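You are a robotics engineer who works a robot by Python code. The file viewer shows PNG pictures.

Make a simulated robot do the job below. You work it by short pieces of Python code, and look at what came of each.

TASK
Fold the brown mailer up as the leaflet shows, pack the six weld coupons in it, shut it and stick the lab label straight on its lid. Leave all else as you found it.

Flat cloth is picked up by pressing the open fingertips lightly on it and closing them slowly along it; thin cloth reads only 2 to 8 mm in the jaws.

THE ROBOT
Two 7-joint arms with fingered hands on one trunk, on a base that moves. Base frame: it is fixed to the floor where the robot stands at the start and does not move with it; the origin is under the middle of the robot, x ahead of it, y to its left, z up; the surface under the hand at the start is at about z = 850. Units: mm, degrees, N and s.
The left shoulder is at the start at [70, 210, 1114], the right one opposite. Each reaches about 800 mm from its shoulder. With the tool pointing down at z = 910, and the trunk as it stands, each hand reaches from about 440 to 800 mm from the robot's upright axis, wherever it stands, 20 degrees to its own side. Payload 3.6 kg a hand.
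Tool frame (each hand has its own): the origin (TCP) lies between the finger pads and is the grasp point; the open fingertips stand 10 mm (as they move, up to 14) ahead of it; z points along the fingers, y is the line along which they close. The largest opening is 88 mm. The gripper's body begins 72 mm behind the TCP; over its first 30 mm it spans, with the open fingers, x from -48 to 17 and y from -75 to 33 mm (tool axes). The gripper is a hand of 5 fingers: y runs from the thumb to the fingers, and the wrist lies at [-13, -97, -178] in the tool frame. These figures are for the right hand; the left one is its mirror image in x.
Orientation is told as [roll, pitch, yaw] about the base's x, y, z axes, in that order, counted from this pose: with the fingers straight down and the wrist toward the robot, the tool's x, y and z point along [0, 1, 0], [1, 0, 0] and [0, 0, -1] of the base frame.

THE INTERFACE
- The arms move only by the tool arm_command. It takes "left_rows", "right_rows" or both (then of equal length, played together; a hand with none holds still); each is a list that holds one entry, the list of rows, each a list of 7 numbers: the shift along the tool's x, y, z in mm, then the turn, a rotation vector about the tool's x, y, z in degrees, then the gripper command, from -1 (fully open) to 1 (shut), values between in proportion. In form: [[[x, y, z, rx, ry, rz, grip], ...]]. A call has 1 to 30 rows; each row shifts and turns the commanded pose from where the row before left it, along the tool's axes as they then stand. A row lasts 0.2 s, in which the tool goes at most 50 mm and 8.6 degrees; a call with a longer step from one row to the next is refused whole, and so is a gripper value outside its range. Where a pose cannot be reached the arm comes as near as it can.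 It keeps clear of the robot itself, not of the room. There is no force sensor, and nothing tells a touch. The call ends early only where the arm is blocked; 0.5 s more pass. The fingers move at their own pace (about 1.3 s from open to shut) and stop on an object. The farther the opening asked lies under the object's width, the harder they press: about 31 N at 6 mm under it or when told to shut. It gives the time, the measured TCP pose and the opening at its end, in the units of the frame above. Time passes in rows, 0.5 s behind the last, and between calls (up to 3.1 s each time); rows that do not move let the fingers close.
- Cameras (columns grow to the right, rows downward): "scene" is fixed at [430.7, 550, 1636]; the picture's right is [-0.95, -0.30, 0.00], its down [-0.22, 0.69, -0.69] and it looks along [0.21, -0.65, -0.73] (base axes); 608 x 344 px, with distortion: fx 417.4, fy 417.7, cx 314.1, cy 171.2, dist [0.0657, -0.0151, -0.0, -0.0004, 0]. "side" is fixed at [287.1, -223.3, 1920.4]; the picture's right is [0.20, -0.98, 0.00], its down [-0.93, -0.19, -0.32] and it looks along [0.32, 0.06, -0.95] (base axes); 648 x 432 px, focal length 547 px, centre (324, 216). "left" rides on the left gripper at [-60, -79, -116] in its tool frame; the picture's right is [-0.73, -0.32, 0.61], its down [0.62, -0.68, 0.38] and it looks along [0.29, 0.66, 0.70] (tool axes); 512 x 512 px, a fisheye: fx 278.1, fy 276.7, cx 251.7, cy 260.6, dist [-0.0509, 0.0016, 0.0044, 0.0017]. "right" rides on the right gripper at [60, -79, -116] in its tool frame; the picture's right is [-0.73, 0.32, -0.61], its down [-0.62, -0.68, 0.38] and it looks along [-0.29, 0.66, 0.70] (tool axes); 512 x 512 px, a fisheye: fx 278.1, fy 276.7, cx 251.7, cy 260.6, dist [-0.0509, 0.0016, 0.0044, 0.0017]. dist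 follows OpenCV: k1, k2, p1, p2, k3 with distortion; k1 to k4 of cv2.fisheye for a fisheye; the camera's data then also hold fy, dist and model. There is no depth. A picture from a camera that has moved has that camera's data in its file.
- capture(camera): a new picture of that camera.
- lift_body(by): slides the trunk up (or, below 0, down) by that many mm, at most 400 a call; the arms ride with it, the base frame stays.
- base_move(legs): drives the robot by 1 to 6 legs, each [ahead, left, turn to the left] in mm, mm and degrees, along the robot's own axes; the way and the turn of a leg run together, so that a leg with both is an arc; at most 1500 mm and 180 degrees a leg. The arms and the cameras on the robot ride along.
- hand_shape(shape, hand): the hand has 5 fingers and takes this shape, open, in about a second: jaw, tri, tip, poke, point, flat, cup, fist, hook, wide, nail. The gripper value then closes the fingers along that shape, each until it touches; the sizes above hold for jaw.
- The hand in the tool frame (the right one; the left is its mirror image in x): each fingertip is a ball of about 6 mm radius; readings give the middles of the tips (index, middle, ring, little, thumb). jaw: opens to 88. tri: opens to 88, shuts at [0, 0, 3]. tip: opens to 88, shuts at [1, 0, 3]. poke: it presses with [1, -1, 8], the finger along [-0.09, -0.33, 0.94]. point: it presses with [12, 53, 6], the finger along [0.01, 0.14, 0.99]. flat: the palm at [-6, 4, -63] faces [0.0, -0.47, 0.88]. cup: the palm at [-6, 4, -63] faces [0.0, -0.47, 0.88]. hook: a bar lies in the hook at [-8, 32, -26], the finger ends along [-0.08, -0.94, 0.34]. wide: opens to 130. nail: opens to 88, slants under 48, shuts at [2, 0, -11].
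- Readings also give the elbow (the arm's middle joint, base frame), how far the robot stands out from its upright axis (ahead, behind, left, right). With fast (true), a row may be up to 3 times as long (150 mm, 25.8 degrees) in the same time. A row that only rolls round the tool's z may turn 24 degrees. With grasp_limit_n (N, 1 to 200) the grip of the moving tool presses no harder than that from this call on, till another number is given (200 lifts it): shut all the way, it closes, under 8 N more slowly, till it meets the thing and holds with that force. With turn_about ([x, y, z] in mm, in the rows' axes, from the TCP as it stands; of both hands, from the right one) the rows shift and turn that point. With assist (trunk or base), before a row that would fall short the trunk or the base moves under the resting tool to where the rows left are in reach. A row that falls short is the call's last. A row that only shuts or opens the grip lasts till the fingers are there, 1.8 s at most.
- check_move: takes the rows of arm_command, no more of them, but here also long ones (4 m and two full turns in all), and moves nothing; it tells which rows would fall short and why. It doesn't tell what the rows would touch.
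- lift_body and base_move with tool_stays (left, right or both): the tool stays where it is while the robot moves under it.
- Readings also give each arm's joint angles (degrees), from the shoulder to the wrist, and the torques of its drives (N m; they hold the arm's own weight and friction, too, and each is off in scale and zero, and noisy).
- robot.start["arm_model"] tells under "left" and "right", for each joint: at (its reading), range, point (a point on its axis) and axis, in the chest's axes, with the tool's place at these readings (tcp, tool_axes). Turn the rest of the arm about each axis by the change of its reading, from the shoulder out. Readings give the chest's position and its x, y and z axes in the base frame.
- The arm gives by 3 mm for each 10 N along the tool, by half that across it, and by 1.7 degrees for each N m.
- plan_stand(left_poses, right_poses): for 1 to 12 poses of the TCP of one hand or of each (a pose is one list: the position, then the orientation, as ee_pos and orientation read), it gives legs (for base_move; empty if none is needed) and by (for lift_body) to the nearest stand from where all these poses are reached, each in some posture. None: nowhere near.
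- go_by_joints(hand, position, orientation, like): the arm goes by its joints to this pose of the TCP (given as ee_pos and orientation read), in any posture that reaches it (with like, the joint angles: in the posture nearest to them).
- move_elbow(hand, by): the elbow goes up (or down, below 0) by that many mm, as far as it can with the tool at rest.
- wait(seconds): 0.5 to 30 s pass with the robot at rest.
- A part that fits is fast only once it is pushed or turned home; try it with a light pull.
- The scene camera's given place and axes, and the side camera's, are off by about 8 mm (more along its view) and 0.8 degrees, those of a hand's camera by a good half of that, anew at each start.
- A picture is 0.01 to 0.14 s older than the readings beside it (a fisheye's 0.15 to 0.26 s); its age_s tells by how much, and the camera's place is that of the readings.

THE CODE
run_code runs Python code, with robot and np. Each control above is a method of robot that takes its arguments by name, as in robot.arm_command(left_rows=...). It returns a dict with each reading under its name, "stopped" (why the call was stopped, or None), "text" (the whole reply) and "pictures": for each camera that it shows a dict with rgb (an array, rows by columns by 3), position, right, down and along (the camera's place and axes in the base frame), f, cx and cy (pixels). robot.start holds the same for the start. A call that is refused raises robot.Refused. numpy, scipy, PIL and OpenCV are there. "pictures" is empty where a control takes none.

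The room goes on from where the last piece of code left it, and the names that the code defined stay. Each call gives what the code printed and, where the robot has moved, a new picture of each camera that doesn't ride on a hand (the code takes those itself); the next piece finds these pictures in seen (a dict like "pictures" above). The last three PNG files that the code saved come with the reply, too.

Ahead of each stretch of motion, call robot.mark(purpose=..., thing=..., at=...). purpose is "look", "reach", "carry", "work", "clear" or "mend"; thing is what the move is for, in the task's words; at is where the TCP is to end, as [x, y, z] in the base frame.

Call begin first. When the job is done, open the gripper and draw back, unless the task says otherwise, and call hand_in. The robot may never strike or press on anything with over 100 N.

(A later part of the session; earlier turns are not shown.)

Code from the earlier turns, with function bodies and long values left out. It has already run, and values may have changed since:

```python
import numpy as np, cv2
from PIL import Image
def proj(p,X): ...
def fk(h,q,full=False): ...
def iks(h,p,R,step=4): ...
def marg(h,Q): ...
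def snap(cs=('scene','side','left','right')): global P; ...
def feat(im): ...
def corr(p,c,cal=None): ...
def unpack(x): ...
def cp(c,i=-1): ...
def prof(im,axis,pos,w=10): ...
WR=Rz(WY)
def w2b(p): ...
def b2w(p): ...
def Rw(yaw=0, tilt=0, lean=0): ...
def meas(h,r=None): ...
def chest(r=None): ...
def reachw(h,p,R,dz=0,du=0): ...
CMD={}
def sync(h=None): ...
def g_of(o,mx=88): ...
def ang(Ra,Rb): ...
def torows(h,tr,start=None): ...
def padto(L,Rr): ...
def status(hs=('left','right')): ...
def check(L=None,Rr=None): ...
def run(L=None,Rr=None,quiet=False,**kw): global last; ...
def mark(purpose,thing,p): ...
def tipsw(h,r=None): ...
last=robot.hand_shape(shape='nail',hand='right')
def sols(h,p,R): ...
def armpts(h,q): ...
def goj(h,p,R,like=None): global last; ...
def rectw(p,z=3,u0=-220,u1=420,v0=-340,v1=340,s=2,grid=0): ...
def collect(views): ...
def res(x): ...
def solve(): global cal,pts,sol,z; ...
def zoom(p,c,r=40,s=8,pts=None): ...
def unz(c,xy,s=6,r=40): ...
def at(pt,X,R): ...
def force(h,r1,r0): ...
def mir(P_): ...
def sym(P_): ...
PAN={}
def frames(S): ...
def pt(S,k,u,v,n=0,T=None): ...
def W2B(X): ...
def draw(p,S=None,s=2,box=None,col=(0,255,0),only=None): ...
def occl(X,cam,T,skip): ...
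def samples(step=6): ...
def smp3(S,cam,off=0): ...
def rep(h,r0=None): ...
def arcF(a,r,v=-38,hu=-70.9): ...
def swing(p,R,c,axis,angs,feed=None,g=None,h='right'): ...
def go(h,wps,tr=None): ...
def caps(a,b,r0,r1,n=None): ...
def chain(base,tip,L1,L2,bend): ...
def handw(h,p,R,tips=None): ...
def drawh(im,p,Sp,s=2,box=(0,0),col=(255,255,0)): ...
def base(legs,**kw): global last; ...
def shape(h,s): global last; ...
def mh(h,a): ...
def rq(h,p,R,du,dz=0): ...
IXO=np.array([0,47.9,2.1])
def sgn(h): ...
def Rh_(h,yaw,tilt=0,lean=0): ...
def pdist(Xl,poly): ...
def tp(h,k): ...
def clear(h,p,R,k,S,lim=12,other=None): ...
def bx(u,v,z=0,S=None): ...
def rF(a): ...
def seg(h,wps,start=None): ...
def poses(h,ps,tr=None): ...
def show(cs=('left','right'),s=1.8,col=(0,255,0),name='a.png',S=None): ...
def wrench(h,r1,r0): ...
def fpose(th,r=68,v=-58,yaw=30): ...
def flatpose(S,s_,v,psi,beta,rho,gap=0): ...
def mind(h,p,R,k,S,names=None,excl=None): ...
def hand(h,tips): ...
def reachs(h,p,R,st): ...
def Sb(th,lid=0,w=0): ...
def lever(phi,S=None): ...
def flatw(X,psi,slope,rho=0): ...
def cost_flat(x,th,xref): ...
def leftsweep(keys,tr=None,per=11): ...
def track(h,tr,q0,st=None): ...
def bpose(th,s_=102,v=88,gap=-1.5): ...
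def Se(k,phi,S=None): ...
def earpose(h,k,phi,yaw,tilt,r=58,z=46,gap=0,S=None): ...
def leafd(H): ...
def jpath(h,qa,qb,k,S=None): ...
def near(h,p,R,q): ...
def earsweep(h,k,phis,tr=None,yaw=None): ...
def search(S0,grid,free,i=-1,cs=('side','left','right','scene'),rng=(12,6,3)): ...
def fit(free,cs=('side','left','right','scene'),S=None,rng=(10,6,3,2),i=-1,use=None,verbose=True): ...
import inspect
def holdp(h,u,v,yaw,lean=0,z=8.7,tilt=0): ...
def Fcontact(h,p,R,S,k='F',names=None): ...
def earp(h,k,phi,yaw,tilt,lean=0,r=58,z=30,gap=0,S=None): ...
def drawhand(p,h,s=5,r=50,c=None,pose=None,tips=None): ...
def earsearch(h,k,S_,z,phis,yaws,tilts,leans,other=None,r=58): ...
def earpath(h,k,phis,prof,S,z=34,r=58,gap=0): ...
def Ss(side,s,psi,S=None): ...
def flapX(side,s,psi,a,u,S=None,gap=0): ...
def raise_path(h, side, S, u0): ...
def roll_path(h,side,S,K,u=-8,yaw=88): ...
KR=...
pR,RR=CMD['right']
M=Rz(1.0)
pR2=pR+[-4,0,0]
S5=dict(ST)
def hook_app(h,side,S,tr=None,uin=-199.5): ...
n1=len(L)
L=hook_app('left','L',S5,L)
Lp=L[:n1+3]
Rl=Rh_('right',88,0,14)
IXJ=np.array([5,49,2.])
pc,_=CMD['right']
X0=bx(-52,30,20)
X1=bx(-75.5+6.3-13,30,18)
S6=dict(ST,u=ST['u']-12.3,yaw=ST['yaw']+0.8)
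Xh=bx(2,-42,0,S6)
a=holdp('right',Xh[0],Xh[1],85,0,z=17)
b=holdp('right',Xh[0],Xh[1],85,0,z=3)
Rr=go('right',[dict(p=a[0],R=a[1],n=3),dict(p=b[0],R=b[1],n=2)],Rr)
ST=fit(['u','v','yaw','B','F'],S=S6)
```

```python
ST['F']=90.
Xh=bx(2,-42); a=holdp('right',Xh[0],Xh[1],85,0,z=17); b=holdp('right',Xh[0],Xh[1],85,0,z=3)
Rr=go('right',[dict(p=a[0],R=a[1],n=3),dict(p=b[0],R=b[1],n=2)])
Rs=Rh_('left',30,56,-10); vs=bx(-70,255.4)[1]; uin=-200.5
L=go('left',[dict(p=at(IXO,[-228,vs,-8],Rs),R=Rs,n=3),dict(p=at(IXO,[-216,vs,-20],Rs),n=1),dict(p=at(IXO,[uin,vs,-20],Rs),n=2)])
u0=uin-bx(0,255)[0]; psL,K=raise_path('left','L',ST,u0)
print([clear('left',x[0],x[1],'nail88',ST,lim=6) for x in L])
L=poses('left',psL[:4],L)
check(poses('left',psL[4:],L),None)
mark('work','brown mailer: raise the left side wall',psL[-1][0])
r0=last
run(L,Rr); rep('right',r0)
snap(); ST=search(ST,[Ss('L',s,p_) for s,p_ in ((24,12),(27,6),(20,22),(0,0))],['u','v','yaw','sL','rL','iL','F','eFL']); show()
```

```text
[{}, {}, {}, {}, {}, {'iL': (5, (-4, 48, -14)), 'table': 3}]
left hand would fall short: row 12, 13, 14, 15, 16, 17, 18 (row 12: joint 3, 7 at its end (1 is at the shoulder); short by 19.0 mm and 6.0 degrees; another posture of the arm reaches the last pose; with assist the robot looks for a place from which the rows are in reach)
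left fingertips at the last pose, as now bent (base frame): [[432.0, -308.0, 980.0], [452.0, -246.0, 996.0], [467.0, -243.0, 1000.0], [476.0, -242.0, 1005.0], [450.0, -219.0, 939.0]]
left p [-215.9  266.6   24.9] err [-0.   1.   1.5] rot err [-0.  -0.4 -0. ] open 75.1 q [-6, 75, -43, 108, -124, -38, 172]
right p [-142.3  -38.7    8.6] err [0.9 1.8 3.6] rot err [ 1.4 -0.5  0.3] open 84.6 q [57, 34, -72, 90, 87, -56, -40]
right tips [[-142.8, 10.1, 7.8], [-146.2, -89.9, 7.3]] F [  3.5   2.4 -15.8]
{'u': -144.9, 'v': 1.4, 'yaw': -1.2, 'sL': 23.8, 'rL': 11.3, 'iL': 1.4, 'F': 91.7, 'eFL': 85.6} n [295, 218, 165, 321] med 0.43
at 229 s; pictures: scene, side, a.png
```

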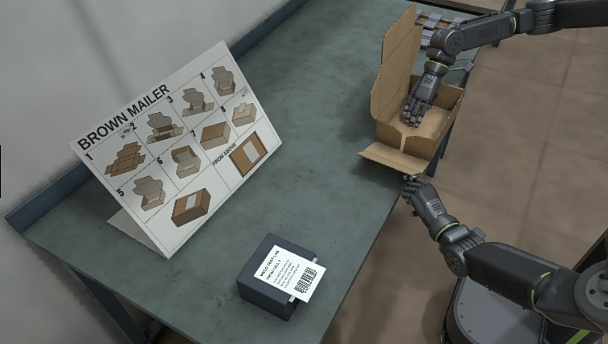

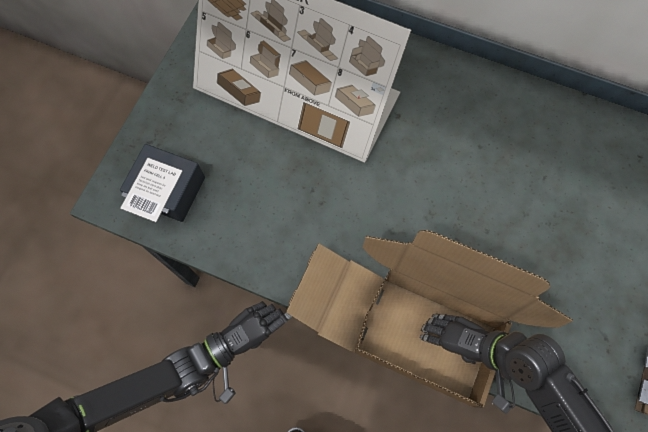

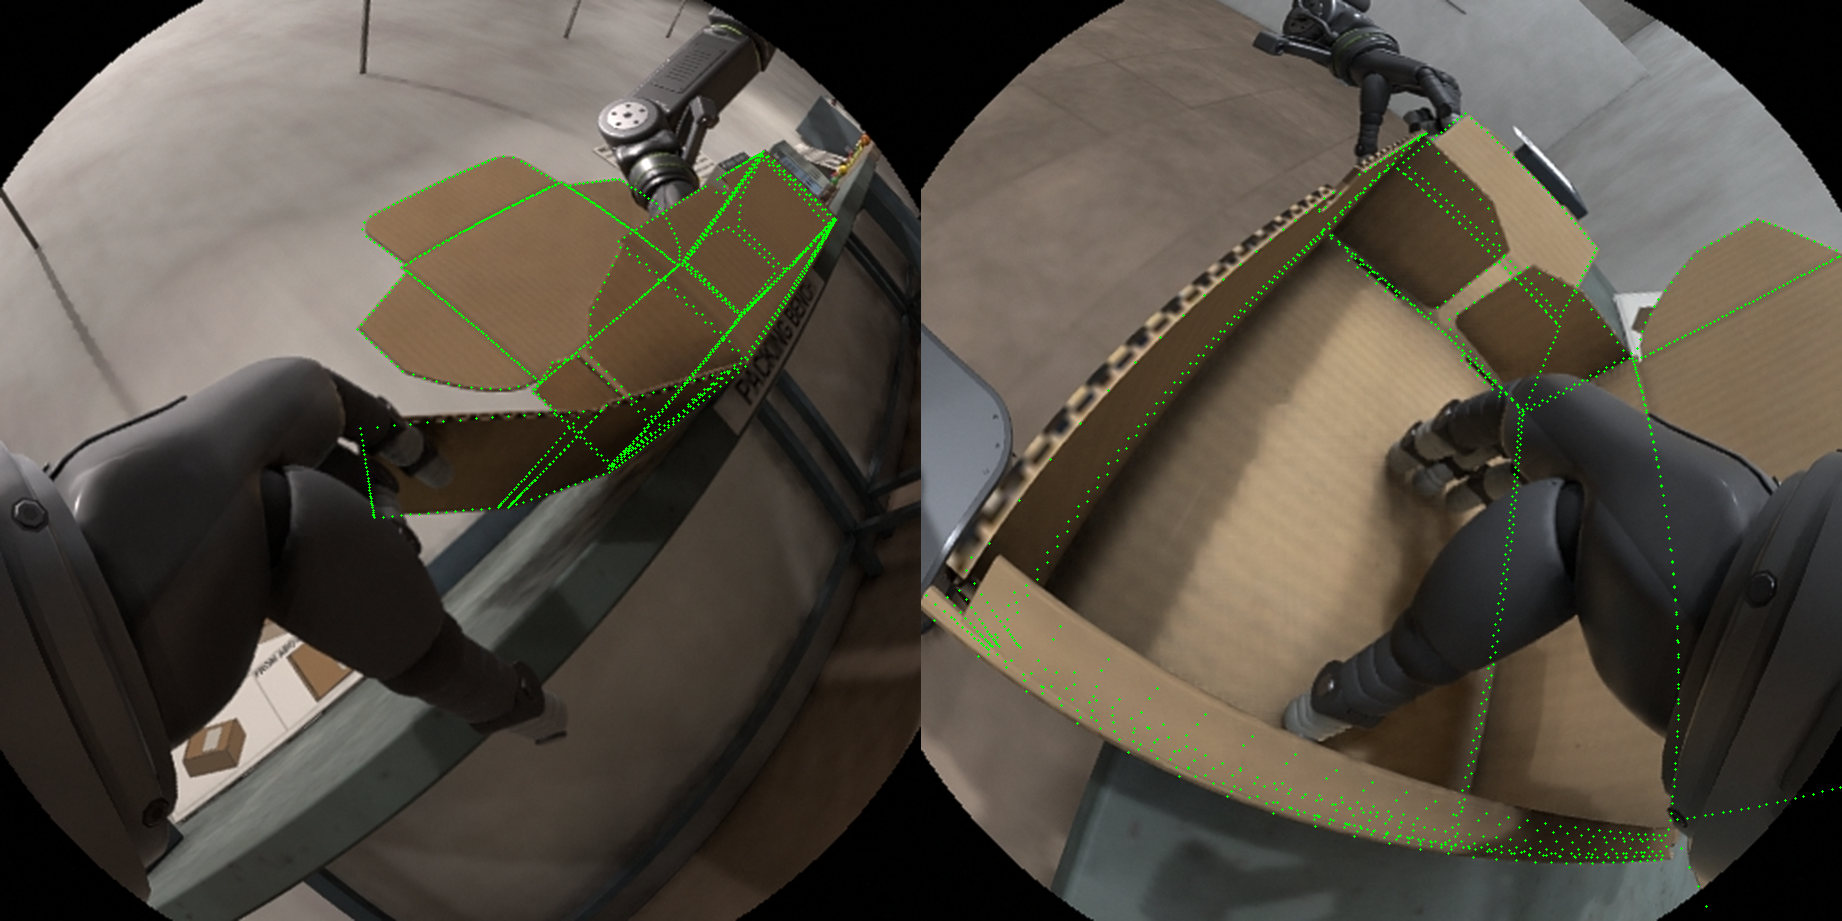

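```python
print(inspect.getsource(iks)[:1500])
print(last['left_elbow'] if 'left_elbow' in last else [k for k in last])
c,A=chest()
def selfm(h,p,R,st=5):
    c,A=chest(); Q=iks(h,A.T@(w2b(p)-c),A.T@WR@R,st); out=[]
    for q in Q:
        pp,RR_,pts,axs=fk(h,q,True); out.append((b2w(c+A@pts[3]).round(0).astype(int).tolist(),q.round(0).astype(int).tolist(),int(marg(h,q[None])[0])))
    return out
for o in sorted(selfm('left',*CMD['left'],8),key=lambda o:(o[1][5]>0,o[0][2])):
    if o[2]>-25: print(o)
```

```text
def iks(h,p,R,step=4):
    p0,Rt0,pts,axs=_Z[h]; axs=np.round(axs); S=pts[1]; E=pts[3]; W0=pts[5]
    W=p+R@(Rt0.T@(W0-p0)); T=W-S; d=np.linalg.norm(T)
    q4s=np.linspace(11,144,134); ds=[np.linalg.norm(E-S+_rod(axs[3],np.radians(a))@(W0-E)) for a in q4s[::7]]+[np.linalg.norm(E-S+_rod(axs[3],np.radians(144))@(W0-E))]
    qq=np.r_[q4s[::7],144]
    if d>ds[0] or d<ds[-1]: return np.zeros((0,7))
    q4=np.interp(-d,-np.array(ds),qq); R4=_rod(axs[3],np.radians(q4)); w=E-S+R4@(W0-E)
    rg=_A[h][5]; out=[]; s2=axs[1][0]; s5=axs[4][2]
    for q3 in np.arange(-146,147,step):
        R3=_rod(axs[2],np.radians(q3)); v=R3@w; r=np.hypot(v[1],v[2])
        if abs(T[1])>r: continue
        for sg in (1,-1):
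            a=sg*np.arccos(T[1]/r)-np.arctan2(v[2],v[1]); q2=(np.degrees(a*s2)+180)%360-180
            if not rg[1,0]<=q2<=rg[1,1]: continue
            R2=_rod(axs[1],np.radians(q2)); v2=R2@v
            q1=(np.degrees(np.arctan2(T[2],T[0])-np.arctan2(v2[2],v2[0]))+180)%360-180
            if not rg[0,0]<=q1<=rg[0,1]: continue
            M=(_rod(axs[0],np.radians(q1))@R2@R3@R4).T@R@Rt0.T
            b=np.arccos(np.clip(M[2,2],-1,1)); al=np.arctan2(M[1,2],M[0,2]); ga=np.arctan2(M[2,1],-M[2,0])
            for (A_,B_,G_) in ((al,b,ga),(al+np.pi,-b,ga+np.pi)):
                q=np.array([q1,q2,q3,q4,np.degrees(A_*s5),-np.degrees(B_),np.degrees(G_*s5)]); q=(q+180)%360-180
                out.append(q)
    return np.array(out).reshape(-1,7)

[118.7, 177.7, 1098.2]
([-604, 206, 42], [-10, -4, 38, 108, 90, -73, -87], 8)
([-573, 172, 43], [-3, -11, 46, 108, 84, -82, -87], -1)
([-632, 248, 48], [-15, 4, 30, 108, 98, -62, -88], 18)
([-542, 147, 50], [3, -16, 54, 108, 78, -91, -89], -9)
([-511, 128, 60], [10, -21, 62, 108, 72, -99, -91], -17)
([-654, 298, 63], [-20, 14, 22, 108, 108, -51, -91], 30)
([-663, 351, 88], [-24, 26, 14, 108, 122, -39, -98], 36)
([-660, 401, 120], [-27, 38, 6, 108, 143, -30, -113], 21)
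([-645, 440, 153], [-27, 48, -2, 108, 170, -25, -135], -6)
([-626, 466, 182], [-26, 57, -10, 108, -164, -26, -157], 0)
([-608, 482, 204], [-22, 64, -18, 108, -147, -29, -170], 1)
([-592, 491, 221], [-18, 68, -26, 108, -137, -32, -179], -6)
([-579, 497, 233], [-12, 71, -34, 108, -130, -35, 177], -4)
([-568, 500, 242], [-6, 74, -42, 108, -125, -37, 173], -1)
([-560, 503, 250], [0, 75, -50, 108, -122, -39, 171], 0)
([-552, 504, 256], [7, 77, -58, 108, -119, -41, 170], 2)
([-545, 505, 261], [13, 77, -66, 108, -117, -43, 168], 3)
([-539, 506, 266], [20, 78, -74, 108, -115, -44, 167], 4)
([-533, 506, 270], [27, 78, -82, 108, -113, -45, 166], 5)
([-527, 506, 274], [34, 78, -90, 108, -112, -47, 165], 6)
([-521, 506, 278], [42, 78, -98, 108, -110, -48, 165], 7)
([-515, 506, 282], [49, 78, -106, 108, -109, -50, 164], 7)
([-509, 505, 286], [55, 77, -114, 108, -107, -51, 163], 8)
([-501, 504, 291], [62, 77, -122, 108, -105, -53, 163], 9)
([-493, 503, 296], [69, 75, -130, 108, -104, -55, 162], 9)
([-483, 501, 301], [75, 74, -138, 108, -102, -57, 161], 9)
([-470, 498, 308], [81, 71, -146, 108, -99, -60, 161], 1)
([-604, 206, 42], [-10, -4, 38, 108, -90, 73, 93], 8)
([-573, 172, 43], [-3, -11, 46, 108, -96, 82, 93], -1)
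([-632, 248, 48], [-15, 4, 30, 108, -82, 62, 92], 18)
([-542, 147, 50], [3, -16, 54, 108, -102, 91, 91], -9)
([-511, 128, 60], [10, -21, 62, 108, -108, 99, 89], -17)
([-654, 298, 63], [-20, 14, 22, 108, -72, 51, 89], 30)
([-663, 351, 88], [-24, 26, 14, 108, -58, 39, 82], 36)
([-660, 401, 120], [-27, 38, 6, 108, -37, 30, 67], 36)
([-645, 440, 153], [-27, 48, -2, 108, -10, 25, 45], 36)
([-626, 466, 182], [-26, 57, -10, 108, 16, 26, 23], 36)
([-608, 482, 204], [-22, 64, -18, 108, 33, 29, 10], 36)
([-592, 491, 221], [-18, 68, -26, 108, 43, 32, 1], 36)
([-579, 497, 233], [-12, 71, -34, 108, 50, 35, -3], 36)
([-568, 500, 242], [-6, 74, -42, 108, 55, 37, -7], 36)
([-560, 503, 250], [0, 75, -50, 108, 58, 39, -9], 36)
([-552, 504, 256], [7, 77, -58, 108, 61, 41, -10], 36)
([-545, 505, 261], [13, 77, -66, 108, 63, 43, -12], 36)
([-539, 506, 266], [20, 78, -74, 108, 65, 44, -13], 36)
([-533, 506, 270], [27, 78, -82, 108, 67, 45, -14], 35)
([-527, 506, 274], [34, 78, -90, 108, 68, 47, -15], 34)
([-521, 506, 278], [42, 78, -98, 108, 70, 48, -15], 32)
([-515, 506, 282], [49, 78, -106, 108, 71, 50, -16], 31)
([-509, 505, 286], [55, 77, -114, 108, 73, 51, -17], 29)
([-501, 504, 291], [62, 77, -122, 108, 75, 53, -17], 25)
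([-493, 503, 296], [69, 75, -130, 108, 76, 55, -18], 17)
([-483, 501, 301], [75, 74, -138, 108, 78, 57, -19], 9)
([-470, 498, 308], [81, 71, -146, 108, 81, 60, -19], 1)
at 229 s; pictures: none, as the robot has not moved
```

```python
def raise2(h,side,S,K):
    out=[]
    for s,psi,a,u,y,t,l in K:
        R=Rh_(h,y,t,l); Sx=Ss(side,s,psi,S); gp=0
        for it in range(3):
            p=at(IXO,flapX(side,s,psi,a,u,S,gp),R); H=handw(h,p,R,tp(h,'nail88')); Rp,t_=frames(Sx)['i'+side]
            Xl=(H[:,:3]-t_)@Rp; d=(pdist(Xl,PAN['i'+side][3])-H[:,3]).min()
            if d<-0.3: gp-=d*1.1
        out.append((p,R))
    return out
def cm(L=None,Rr=None):
    kw={}
    if L: kw['left_rows']=[torows('left',L)]
    if Rr: kw['right_rows']=[torows('right',Rr)]
    return robot.check_move(**kw)['text'].split('\n')[0][:230]
st=[(32,15,52,-49),(41,16,52,-48),(50,17,52,-46),(59,18,52,-43),(68,18,52,-40),(77,19,52,-36),(85,20,52,-32),(91,22,52,-28),(91,26,52,-25),(91,30,52,-22),(91,34,52,-20),(91,38,52,-20),(91,42,52,-20)]
cands={
'a':[(41,46,-8),(41,39,-8),(41,32,-8),(42,25,-8),(45,19,-6),(51,15,-4),(58,12,-2),(65,11,0),(72,12,0),(78,15,0),(83,18,0),(87,21,0),(89,24,0)],
'b':[(38,46,-8),(36,39,-8),(34,32,-8),(33,25,-8),(34,18,-6),(39,12,-4),(46,9,-2),(54,8,0),(62,9,0),(70,11,0),(77,14,0),(83,18,0),(88,22,0)],
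'c':[(41,47,-4),(41,41,0),(41,35,3),(42,28,5),(45,21,5),(51,16,4),(58,13,2),(65,12,0),(72,12,0),(78,15,0),(83,18,0),(87,21,0),(89,24,0)],
'd':[(38,48,-13),(36,42,-17),(36,35,-20),(38,28,-20),(42,21,-17),(48,16,-13),(55,13,-9),(62,12,-5),(69,12,-2),(76,15,0),(82,18,0),(87,21,0),(89,24,0)]}
for nm,o in cands.items():
    K2=[a+b for a,b in zip(st,o)]; ps=raise2('left','L',ST,K2); tr=poses('left',ps)
    print(nm,len(tr),cm(tr)); print([(t[0][4:],t[1]) for t in track('left',tr,last['left_joint angles'])][::2])
```

```text
a 13 every row is in reach
[([-114, -28, 166], 6), ([-65, -30, 136], 13), ([-46, -27, 140], 9), ([-78, 2, 170], 1), ([-42, 24, 123], 0), ([0, 33, 78], 1), ([23, 44, 55], 1)]
b 14 every row is in reach
[([-109, -26, 159], 13), ([-36, -25, 99], 9), ([19, -37, 64], 3), ([54, -28, 40], 11), ([78, -25, 14], 18), ([103, -41, -30], 29), ([116, -53, -56], 27)]
c 13 left hand would fall short: row 3, 5, 6 (row 3: joint 3, 7 at its end (1 is at the shoulder); short by 25.0 mm and 7.0 degrees; another posture of the arm reaches the last pose; with assist the robot looks for a place from which t
[([-114, -35, 172], 0), ([-47, 8, 110], 20), ([-103, 46, 168], 3), ([-102, 67, 164], 8), ([-91, 66, 149], 15), ([-71, 60, 127], 20), ([-59, 61, 113], 20)]
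d 18 every row is in reach
[([-112, -35, 160], 12), ([-69, -37, 117], 15), ([-19, -39, 74], 2), ([8, -38, 56], 2), ([30, -33, 43], 6), ([49, -23, 32], 12), ([83, -22, -3], 19), ([116, -41, -48], 34), ([126, -54, -67], 27)]
at 232 s; pictures: scene, side
```

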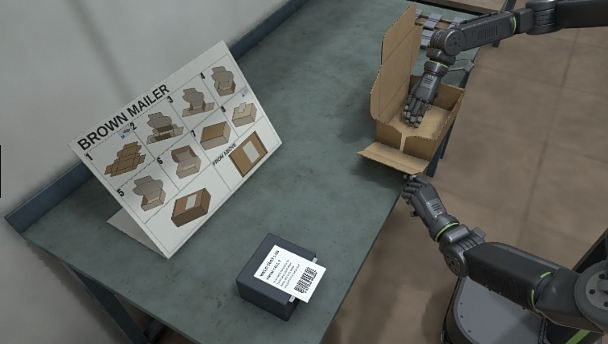

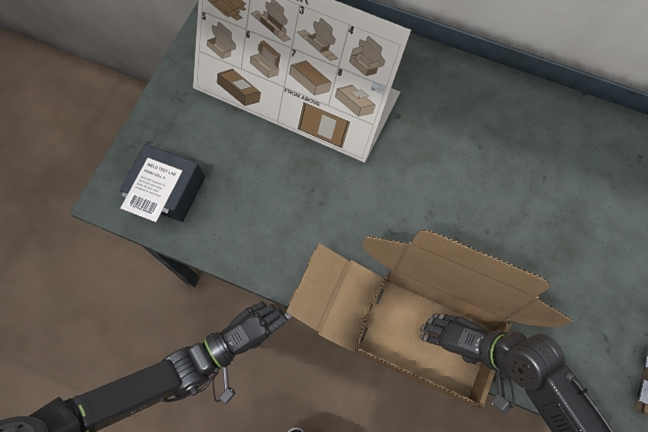

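```python
K2=[a+b for a,b in zip(st,cands['b'])]; ps=raise2('left','L',ST,K2); tr=poses('left',ps)
HR=handw('right',*meas('right'))
for x,k in zip(ps,K2): print(k[:2],(x[0]+x[1]@IXO).round(0),clear('left',x[0],x[1],'nail88',Ss('L',*k[:2]),lim=6,other=HR))
rpL=roll_path('left','L',ST,KR,u=-14,yaw=89+1.2)
txt=cm(poses('left',rpL,tr)); print(txt)
if txt.startswith('every'):
    run(tr); rep('right',r0); rep('left')
    snap(); ST=search(ST,[Ss('L',s,p_) for s,p_ in ((91,42),(86,54),(80,66))],['u','v','yaw','sL','rL','iL','B','F']); show()
```

```text
(32, 15) [-189.  240.   73.] {'iL': (0, (-6, 45, -30))}
(41, 16) [-188.  228.   91.] {'iL': (0, (-6, 44, -35))}
(50, 17) [-186.  212.  107.] {'iL': (0, (-6, 44, -35))}
(59, 18) [-184.  190.  122.] {'iL': (0, (-6, 45, -30))}
(68, 18) [-181.  167.  131.] {'iL': (0, (-5, 46, -24))}
(77, 19) [-178.  142.  137.] {'iL': (0, (-4, 48, -14))}
(85, 20) [-174.  121.  138.] {'iL': (0, (0, 47, 2))}
(91, 22) [-171.  104.  137.] {'iL': (0, (0, 47, 2))}
(91, 26) [-168.  101.  136.] {'iL': (0, (0, 47, 2))}
(91, 30) [-165.   97.  134.] {'iL': (0, (0, 47, 2))}
(91, 34) [-163.   93.  133.] {'iL': (0, (0, 47, 2))}
(91, 38) [-163.   90.  131.] {'iL': (0, (0, 47, 2))}
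(91, 42) [-163.   86.  129.] {'iL': (0, (0, 47, 2))}
every row is in reach
left p [-163.8  132.2  114.1] err [0.9 0.5 1.4] rot err [-0.3 -0.4  0.1] open 75.2 q [43, 49, -44, 98, 112, -65, -61]
right p [-142.7  -37.5   11.3] err [0.5 3.1 6.3] rot err [ 1.4 -0.6 -0.1] open 80.0 q [57, 34, -72, 90, 86, -56, -40]
right tips [[-142.8, 11.4, 10.4], [-147.5, -86.7, 8.4]] F [  0.2   0.2 -15.8]
left tips [[-163.5, 93.8, 125.1], [-165.1, 178.0, 93.4]] F None
{'u': -144.1, 'v': 3.1, 'yaw': -1.8, 'sL': 91.8, 'rL': 23.6, 'iL': 16.9, 'B': 86.3, 'F': 91.7} n [255, 181, 148, 196] med 0.53
at 238 s; pictures: scene, side, a.png
```

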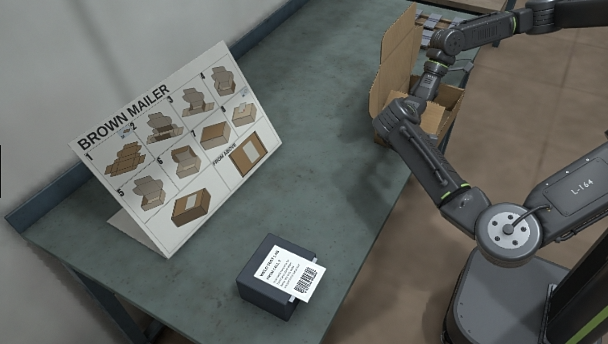

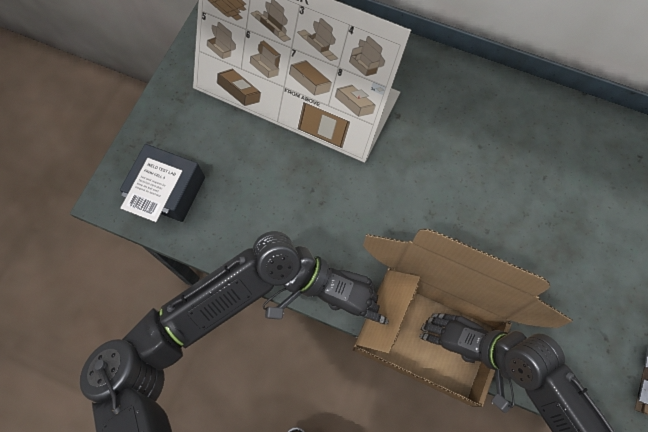

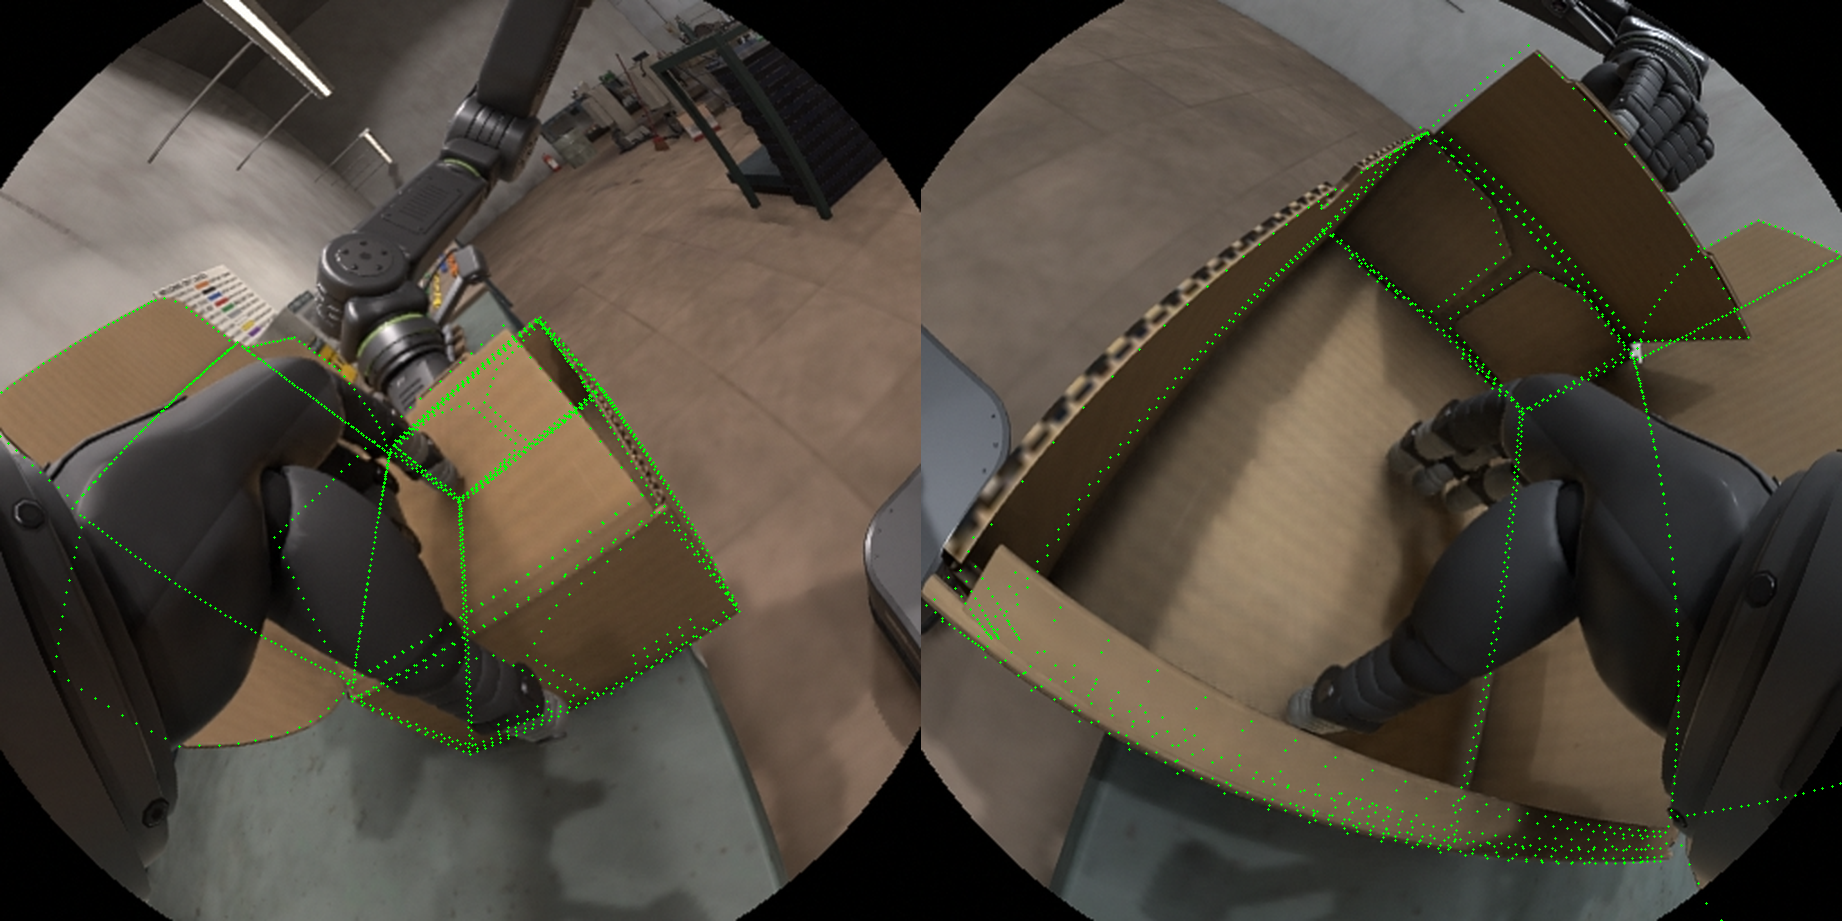

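```python
KR2=[(56,52,25,30),(70,52,28,12),(84,52,26,4),(98,52,22,0),(112,52,17,-.5),(126,53,11,-.5),(139,55,6,0),(150,57,2,.5),(159,58,-1,.5)]
rpL=roll_path('left','L',ST,KR2,u=-8,yaw=91)
Rp=Rh_('left',91.8,-2,0); p3=at([0,0,3],bx(-16,116.5,23),Rp)
HR=handw('right',*meas('right'))
for x,k in zip(rpL,KR2):
    o=(1-x[2])*44; print(k[0],x[0].round(0),round(o),clear('left',x[0],x[1],float(o),Ss('L',90.3,k[0]),lim=3,other=HR),{a:b for a,b in clear('right',*meas('right'),last['right_fingertips'],Ss('L',90.3,k[0]),lim=20).items() if a=='iL'})
tr=poses('left',rpL); tr=go('left',[dict(p=p3,R=Rp,g=g_of(10),n=1),dict(g=1,n=1),dict(n=3)],tr)
txt=cm(tr); print(txt)
if txt.startswith('every'):
    mark('work','brown mailer: roll the left inner flap over and press its tabs home',p3)
    shape('left','jaw')
    run(tr); rep('right',r0); print(last['left_fingertips'])
    snap(); ST=search(ST,[dict(sL=90,rL=90,iL=90),dict(sL=90,rL=100,iL=65)],['u','v','yaw','sL','rL','iL','B','F']); show(col=None)
    Image.fromarray(draw(cp('right'),s=5,box=(160,20,450,240),col=None)).save('b.png')
```

```text
56 [-158.  121.  104.] 78 {'iL': (0, (8, 45, 3))} {}
70 [-158.  108.   94.] 69 {'iL': (1, (9, 40, 3))} {}
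84 [-159.  102.   84.] 65 {'iL': (1, (9, 38, 3))} {}
98 [-159.   98.   74.] 60 {'eFL': (0, (0, -36, 1)), 'sL': (1, (0, -36, 1)), 'iL': (1, (9, 36, 3))} {}
112 [-159.   98.   64.] 56 {'eFL': (-1, (0, -34, 1)), 'sL': (0, (0, -34, 1)), 'iL': (1, (8, 34, 3))} {}
126 [-159.  100.   55.] 51 {'eFL': (-1, (0, -29, -13)), 'sL': (0, (0, -29, -13)), 'rL': (1, (0, -27, -31)), 'iL': (1, (9, 31, 3))} {}
139 [-158.  102.   46.] 45 {'eFL': (-2, (0, -26, -19)), 'sL': (-1, (0, -26, -31)), 'rL': (0, (-1, -25, -42)), 'iL': (1, (8, 28, 2))} {}
150 [-158.  105.   39.] 39 {'eFL': (-2, (0, -24, -25)), 'sL': (-4, (-1, -24, -42)), 'rL': (-3, (-1, -24, -42)), 'iL': (1, (-4, 24, 2))} {}
159 [-158.  109.   33.] 32 {'eFL': (-3, (0, -22, -31)), 'sL': (-4, (-1, -22, -42)), 'rL': (-3, (-1, -21, -52)), 'iL': (1, (-5, 21, 2))} {}
every row is in reach
left jaw [[-4.3, 45.7, 3.7], [8.9, 44.4, 3.4], [22.9, 41.8, 1.8], [36.8, 39.6, -11.4], [-0.4, -50.2, 0.8]] 79.5
left p [-155.1  117.6   29.4] err [ 1.4 -2.3  3.4] rot err [-0.4 -0.2 -0.2] open 29.1 q [52, 41, -60, 93, 89, -70, -52]
right p [-142.8  -37.5   11.1] err [0.4 3.1 6.1] rot err [ 1.  -0.4 -0.1] open 75.7 q [58, 33, -73, 90, 86, -57, -40]
right tips [[-142.9, 11.3, 9.9], [-147.9, -83.7, 9.5]] F [ -0.1  -2.4 -13.9]
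[[-5.0, 22.2, 3.6], [9.7, 23.5, 2.7], [22.6, 23.0, 0.4], [35.9, 20.2, -9.8], [-1.2, -11.4, 0.4]]
{'u': -145.1, 'v': 2.6, 'yaw': -1.8, 'sL': 88.0, 'rL': 114.4, 'iL': 48.2, 'B': 86.1, 'F': 91.4} n [216, 107, 104, 216] med 0.48
at 245 s; pictures: scene, side, a.png, b.png
```

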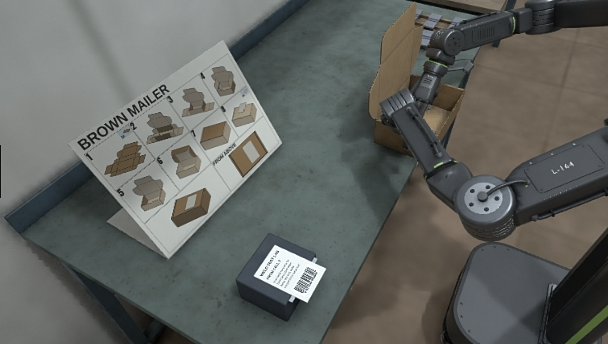

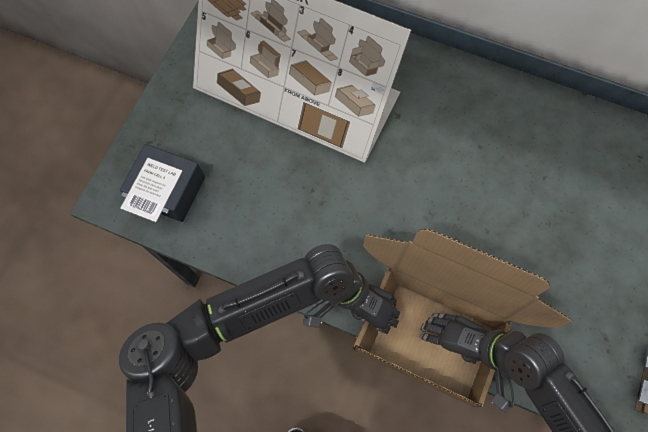

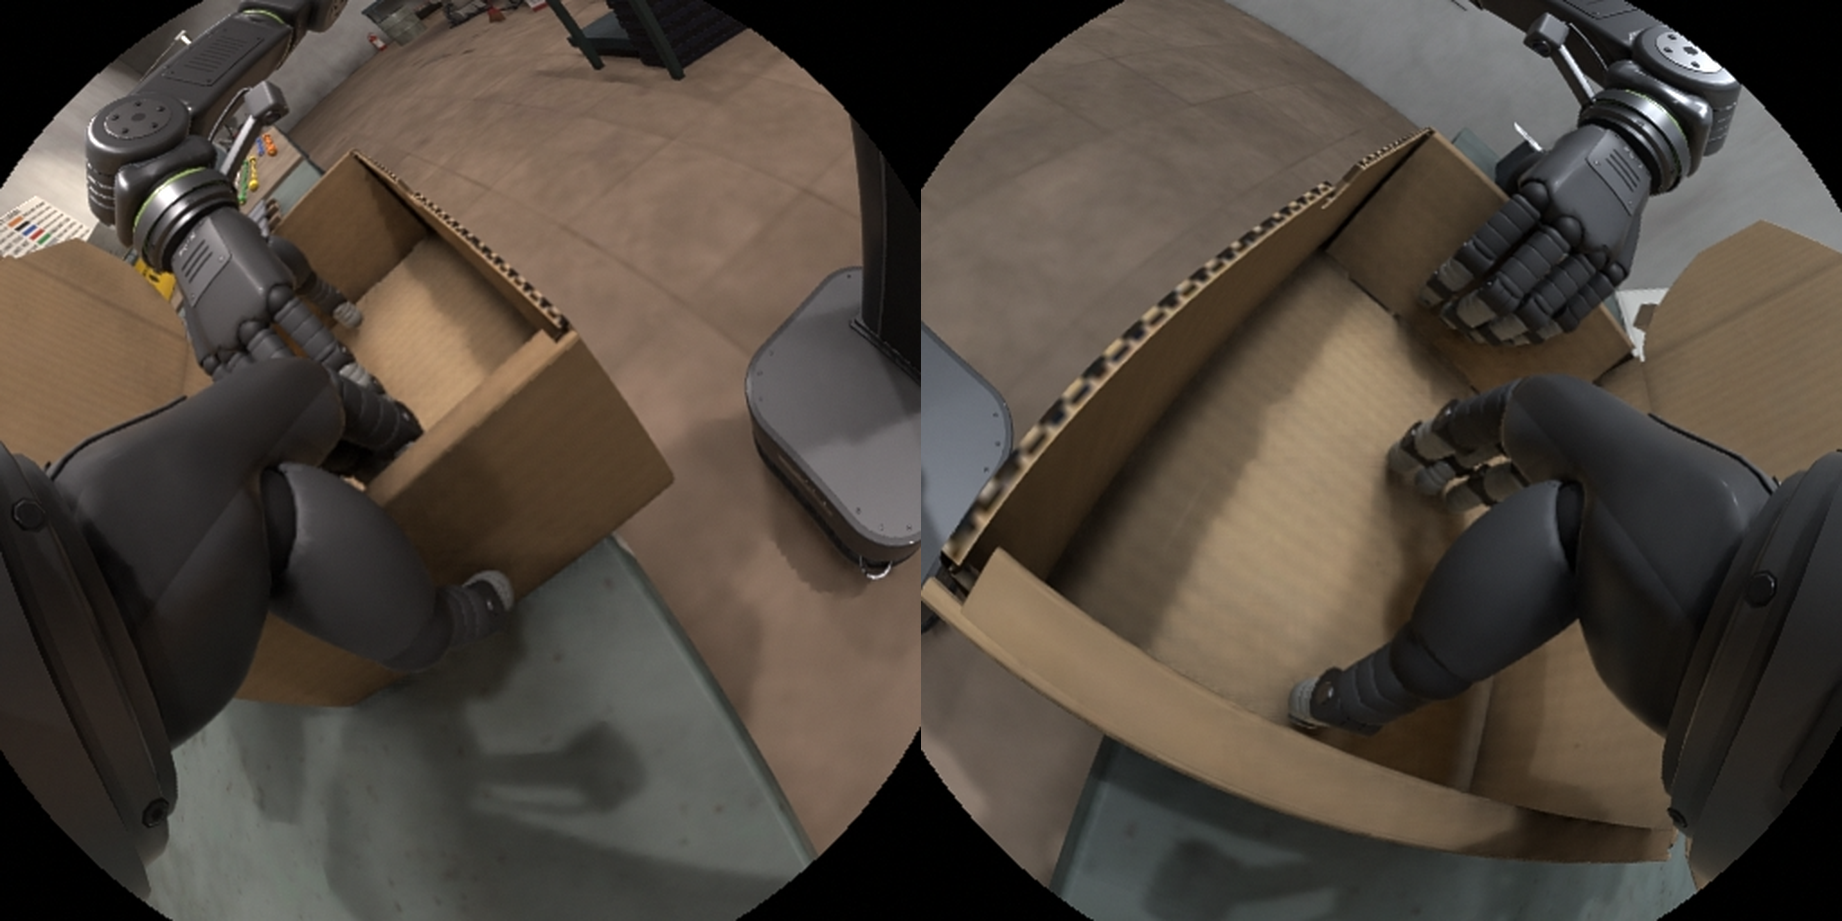

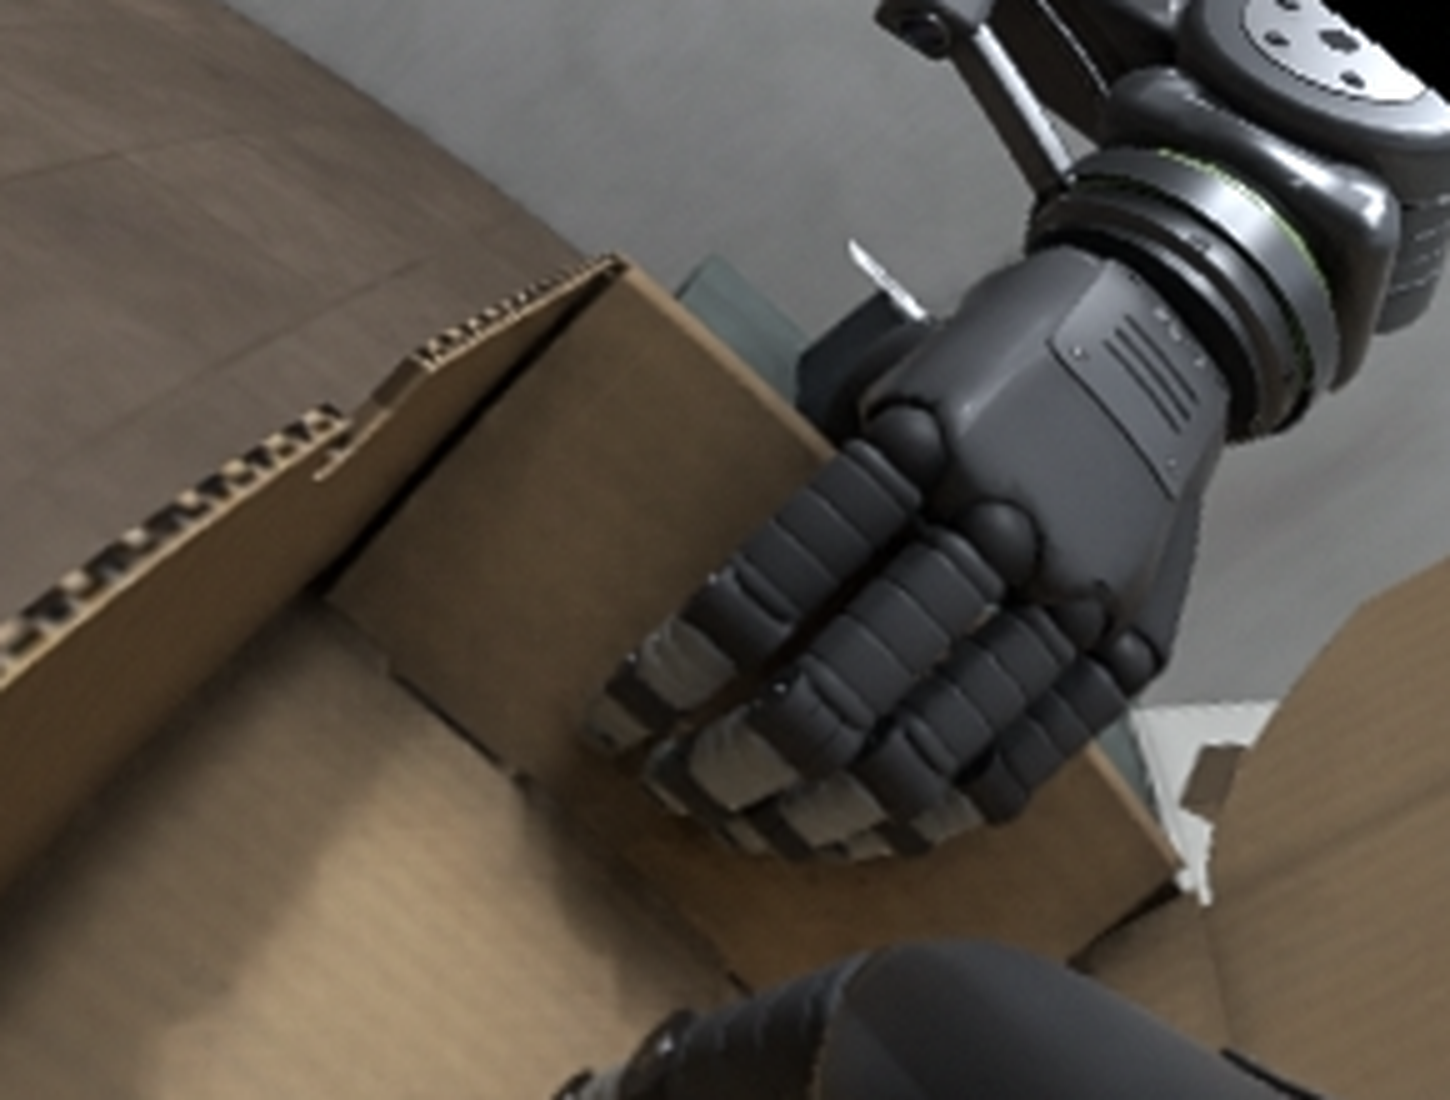

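```python
p0,R0_=CMD['left']
tr=go('left',[dict(p=p0+[0,-2,7],n=2),dict(n=2)])
run(tr); rep('right',r0); print(last['left_fingertips'])
snap(); ST=search(ST,[dict(sL=90,rL=90,iL=90),dict(sL=90,rL=100,iL=65)],['u','v','yaw','sL','rL','iL','B','F']); 
Image.fromarray(draw(cp('right'),s=5,box=(160,20,450,240),col=None)).save('b.png')
```

```text
left p [-155.8  118.6   32.8] err [ 0.7  0.6 -0.2] rot err [0.  0.2 0. ] open 24.9 q [54, 42, -64, 94, 91, -69, -51]
right p [-142.1  -37.4   10.9] err [1.1 3.2 5.8] rot err [ 1.3 -0.4  0. ] open 77.2 q [58, 34, -72, 90, 86, -57, -39]
right tips [[-142.3, 11.5, 10.0], [-146.3, -82.5, 7.9]] F [  1.2  -3.  -14.8]
[[-4.4, 20.5, 2.5], [9.7, 20.8, 2.7], [22.8, 21.4, -0.4], [35.7, 16.7, -9.6], [-1.0, -11.1, 1.3]]
{'u': -145.2, 'v': 2.8, 'yaw': -1.9, 'sL': 92.0, 'rL': 90.3, 'iL': 75.2, 'B': 86.0, 'F': 92.0} n [234, 116, 98, 222] med 0.54
at 248 s; pictures: scene, side, b.png
```

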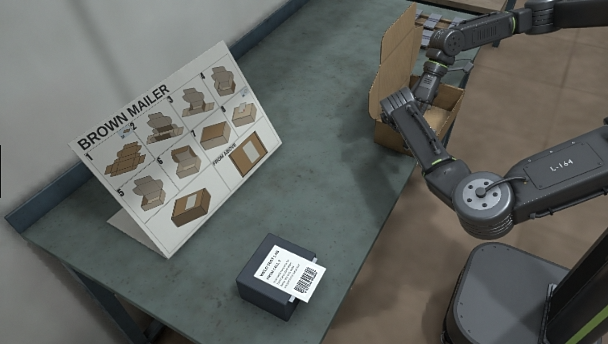

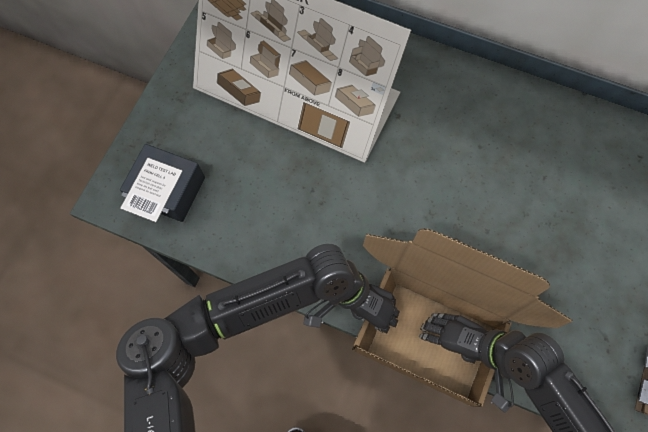

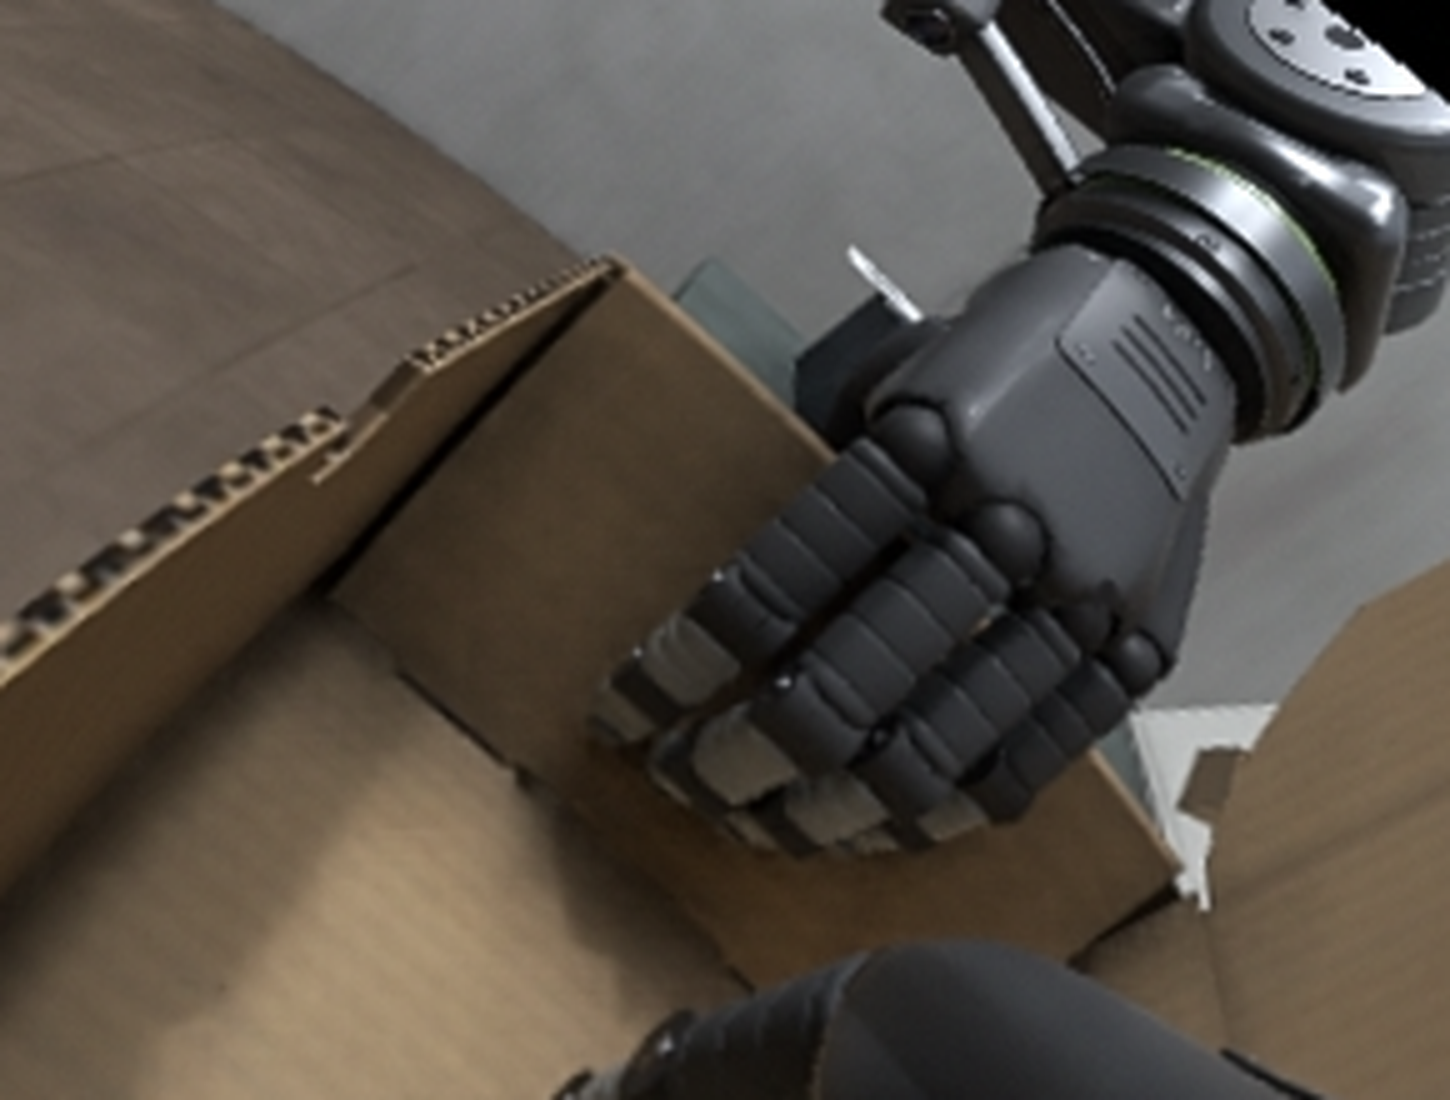

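```python
Rp=Rh_('left',91.9,-2,0); p0,R0_=CMD['left']
p1=at([0,0,3],bx(-16,109.5,28),Rp); p2=at([0,0,3],bx(-16,111.5,20.5),Rp); p3=at([0,0,3],bx(-16,114.5,22),Rp)
tr=go('left',[dict(p=p0+[0,-3,0],g=g_of(38),n=1),dict(p=p1,R=Rp,n=2),dict(p=p2,n=1),dict(p=p3,g=1,n=1),dict(n=4)])
print(cm(tr))
mark('work','brown mailer: press the left tabs into their slots',p3)
run(tr,None,grasp_limit_n=200); rep('right',r0); print(last['left_fingertips'])
snap(); ST=search(ST,[dict(sL=90,rL=90,iL=90),dict(sL=90,rL=100,iL=65)],['u','v','yaw','sL','rL','iL','B','F']); 
Image.fromarray(draw(cp('right'),s=5,box=(160,20,450,240),col=None)).save('b.png')
```

```text
every row is in reach
left p [-156.6  118.    24.6] err [ 0.9  0.3 -0.4] rot err [-0.2  0.2  0. ] open 10.5 q [54, 41, -64, 93, 91, -68, -52]
right p [-142.3  -37.5   10.9] err [0.9 3.1 5.8] rot err [ 1.4 -0.6  0. ] open 75.0 q [57, 34, -72, 90, 86, -56, -40]
right tips [[-142.5, 11.3, 10.0], [-146.0, -84.4, 8.4]] F [  0.2  -2.  -14.5]
[[-3.6, 9.1, 2.7], [9.9, 10.4, 1.9], [23.3, 10.2, -1.5], [36.2, 10.3, -9.3], [-1.2, -5.4, 0.3]]
{'u': -145.4, 'v': -0.4, 'yaw': -1.3, 'sL': 92.2, 'rL': 94.0, 'iL': 89.2, 'B': 86.0, 'F': 91.6} n [220, 116, 118, 216] med 0.5
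at 253 s; pictures: scene, side, b.png
```

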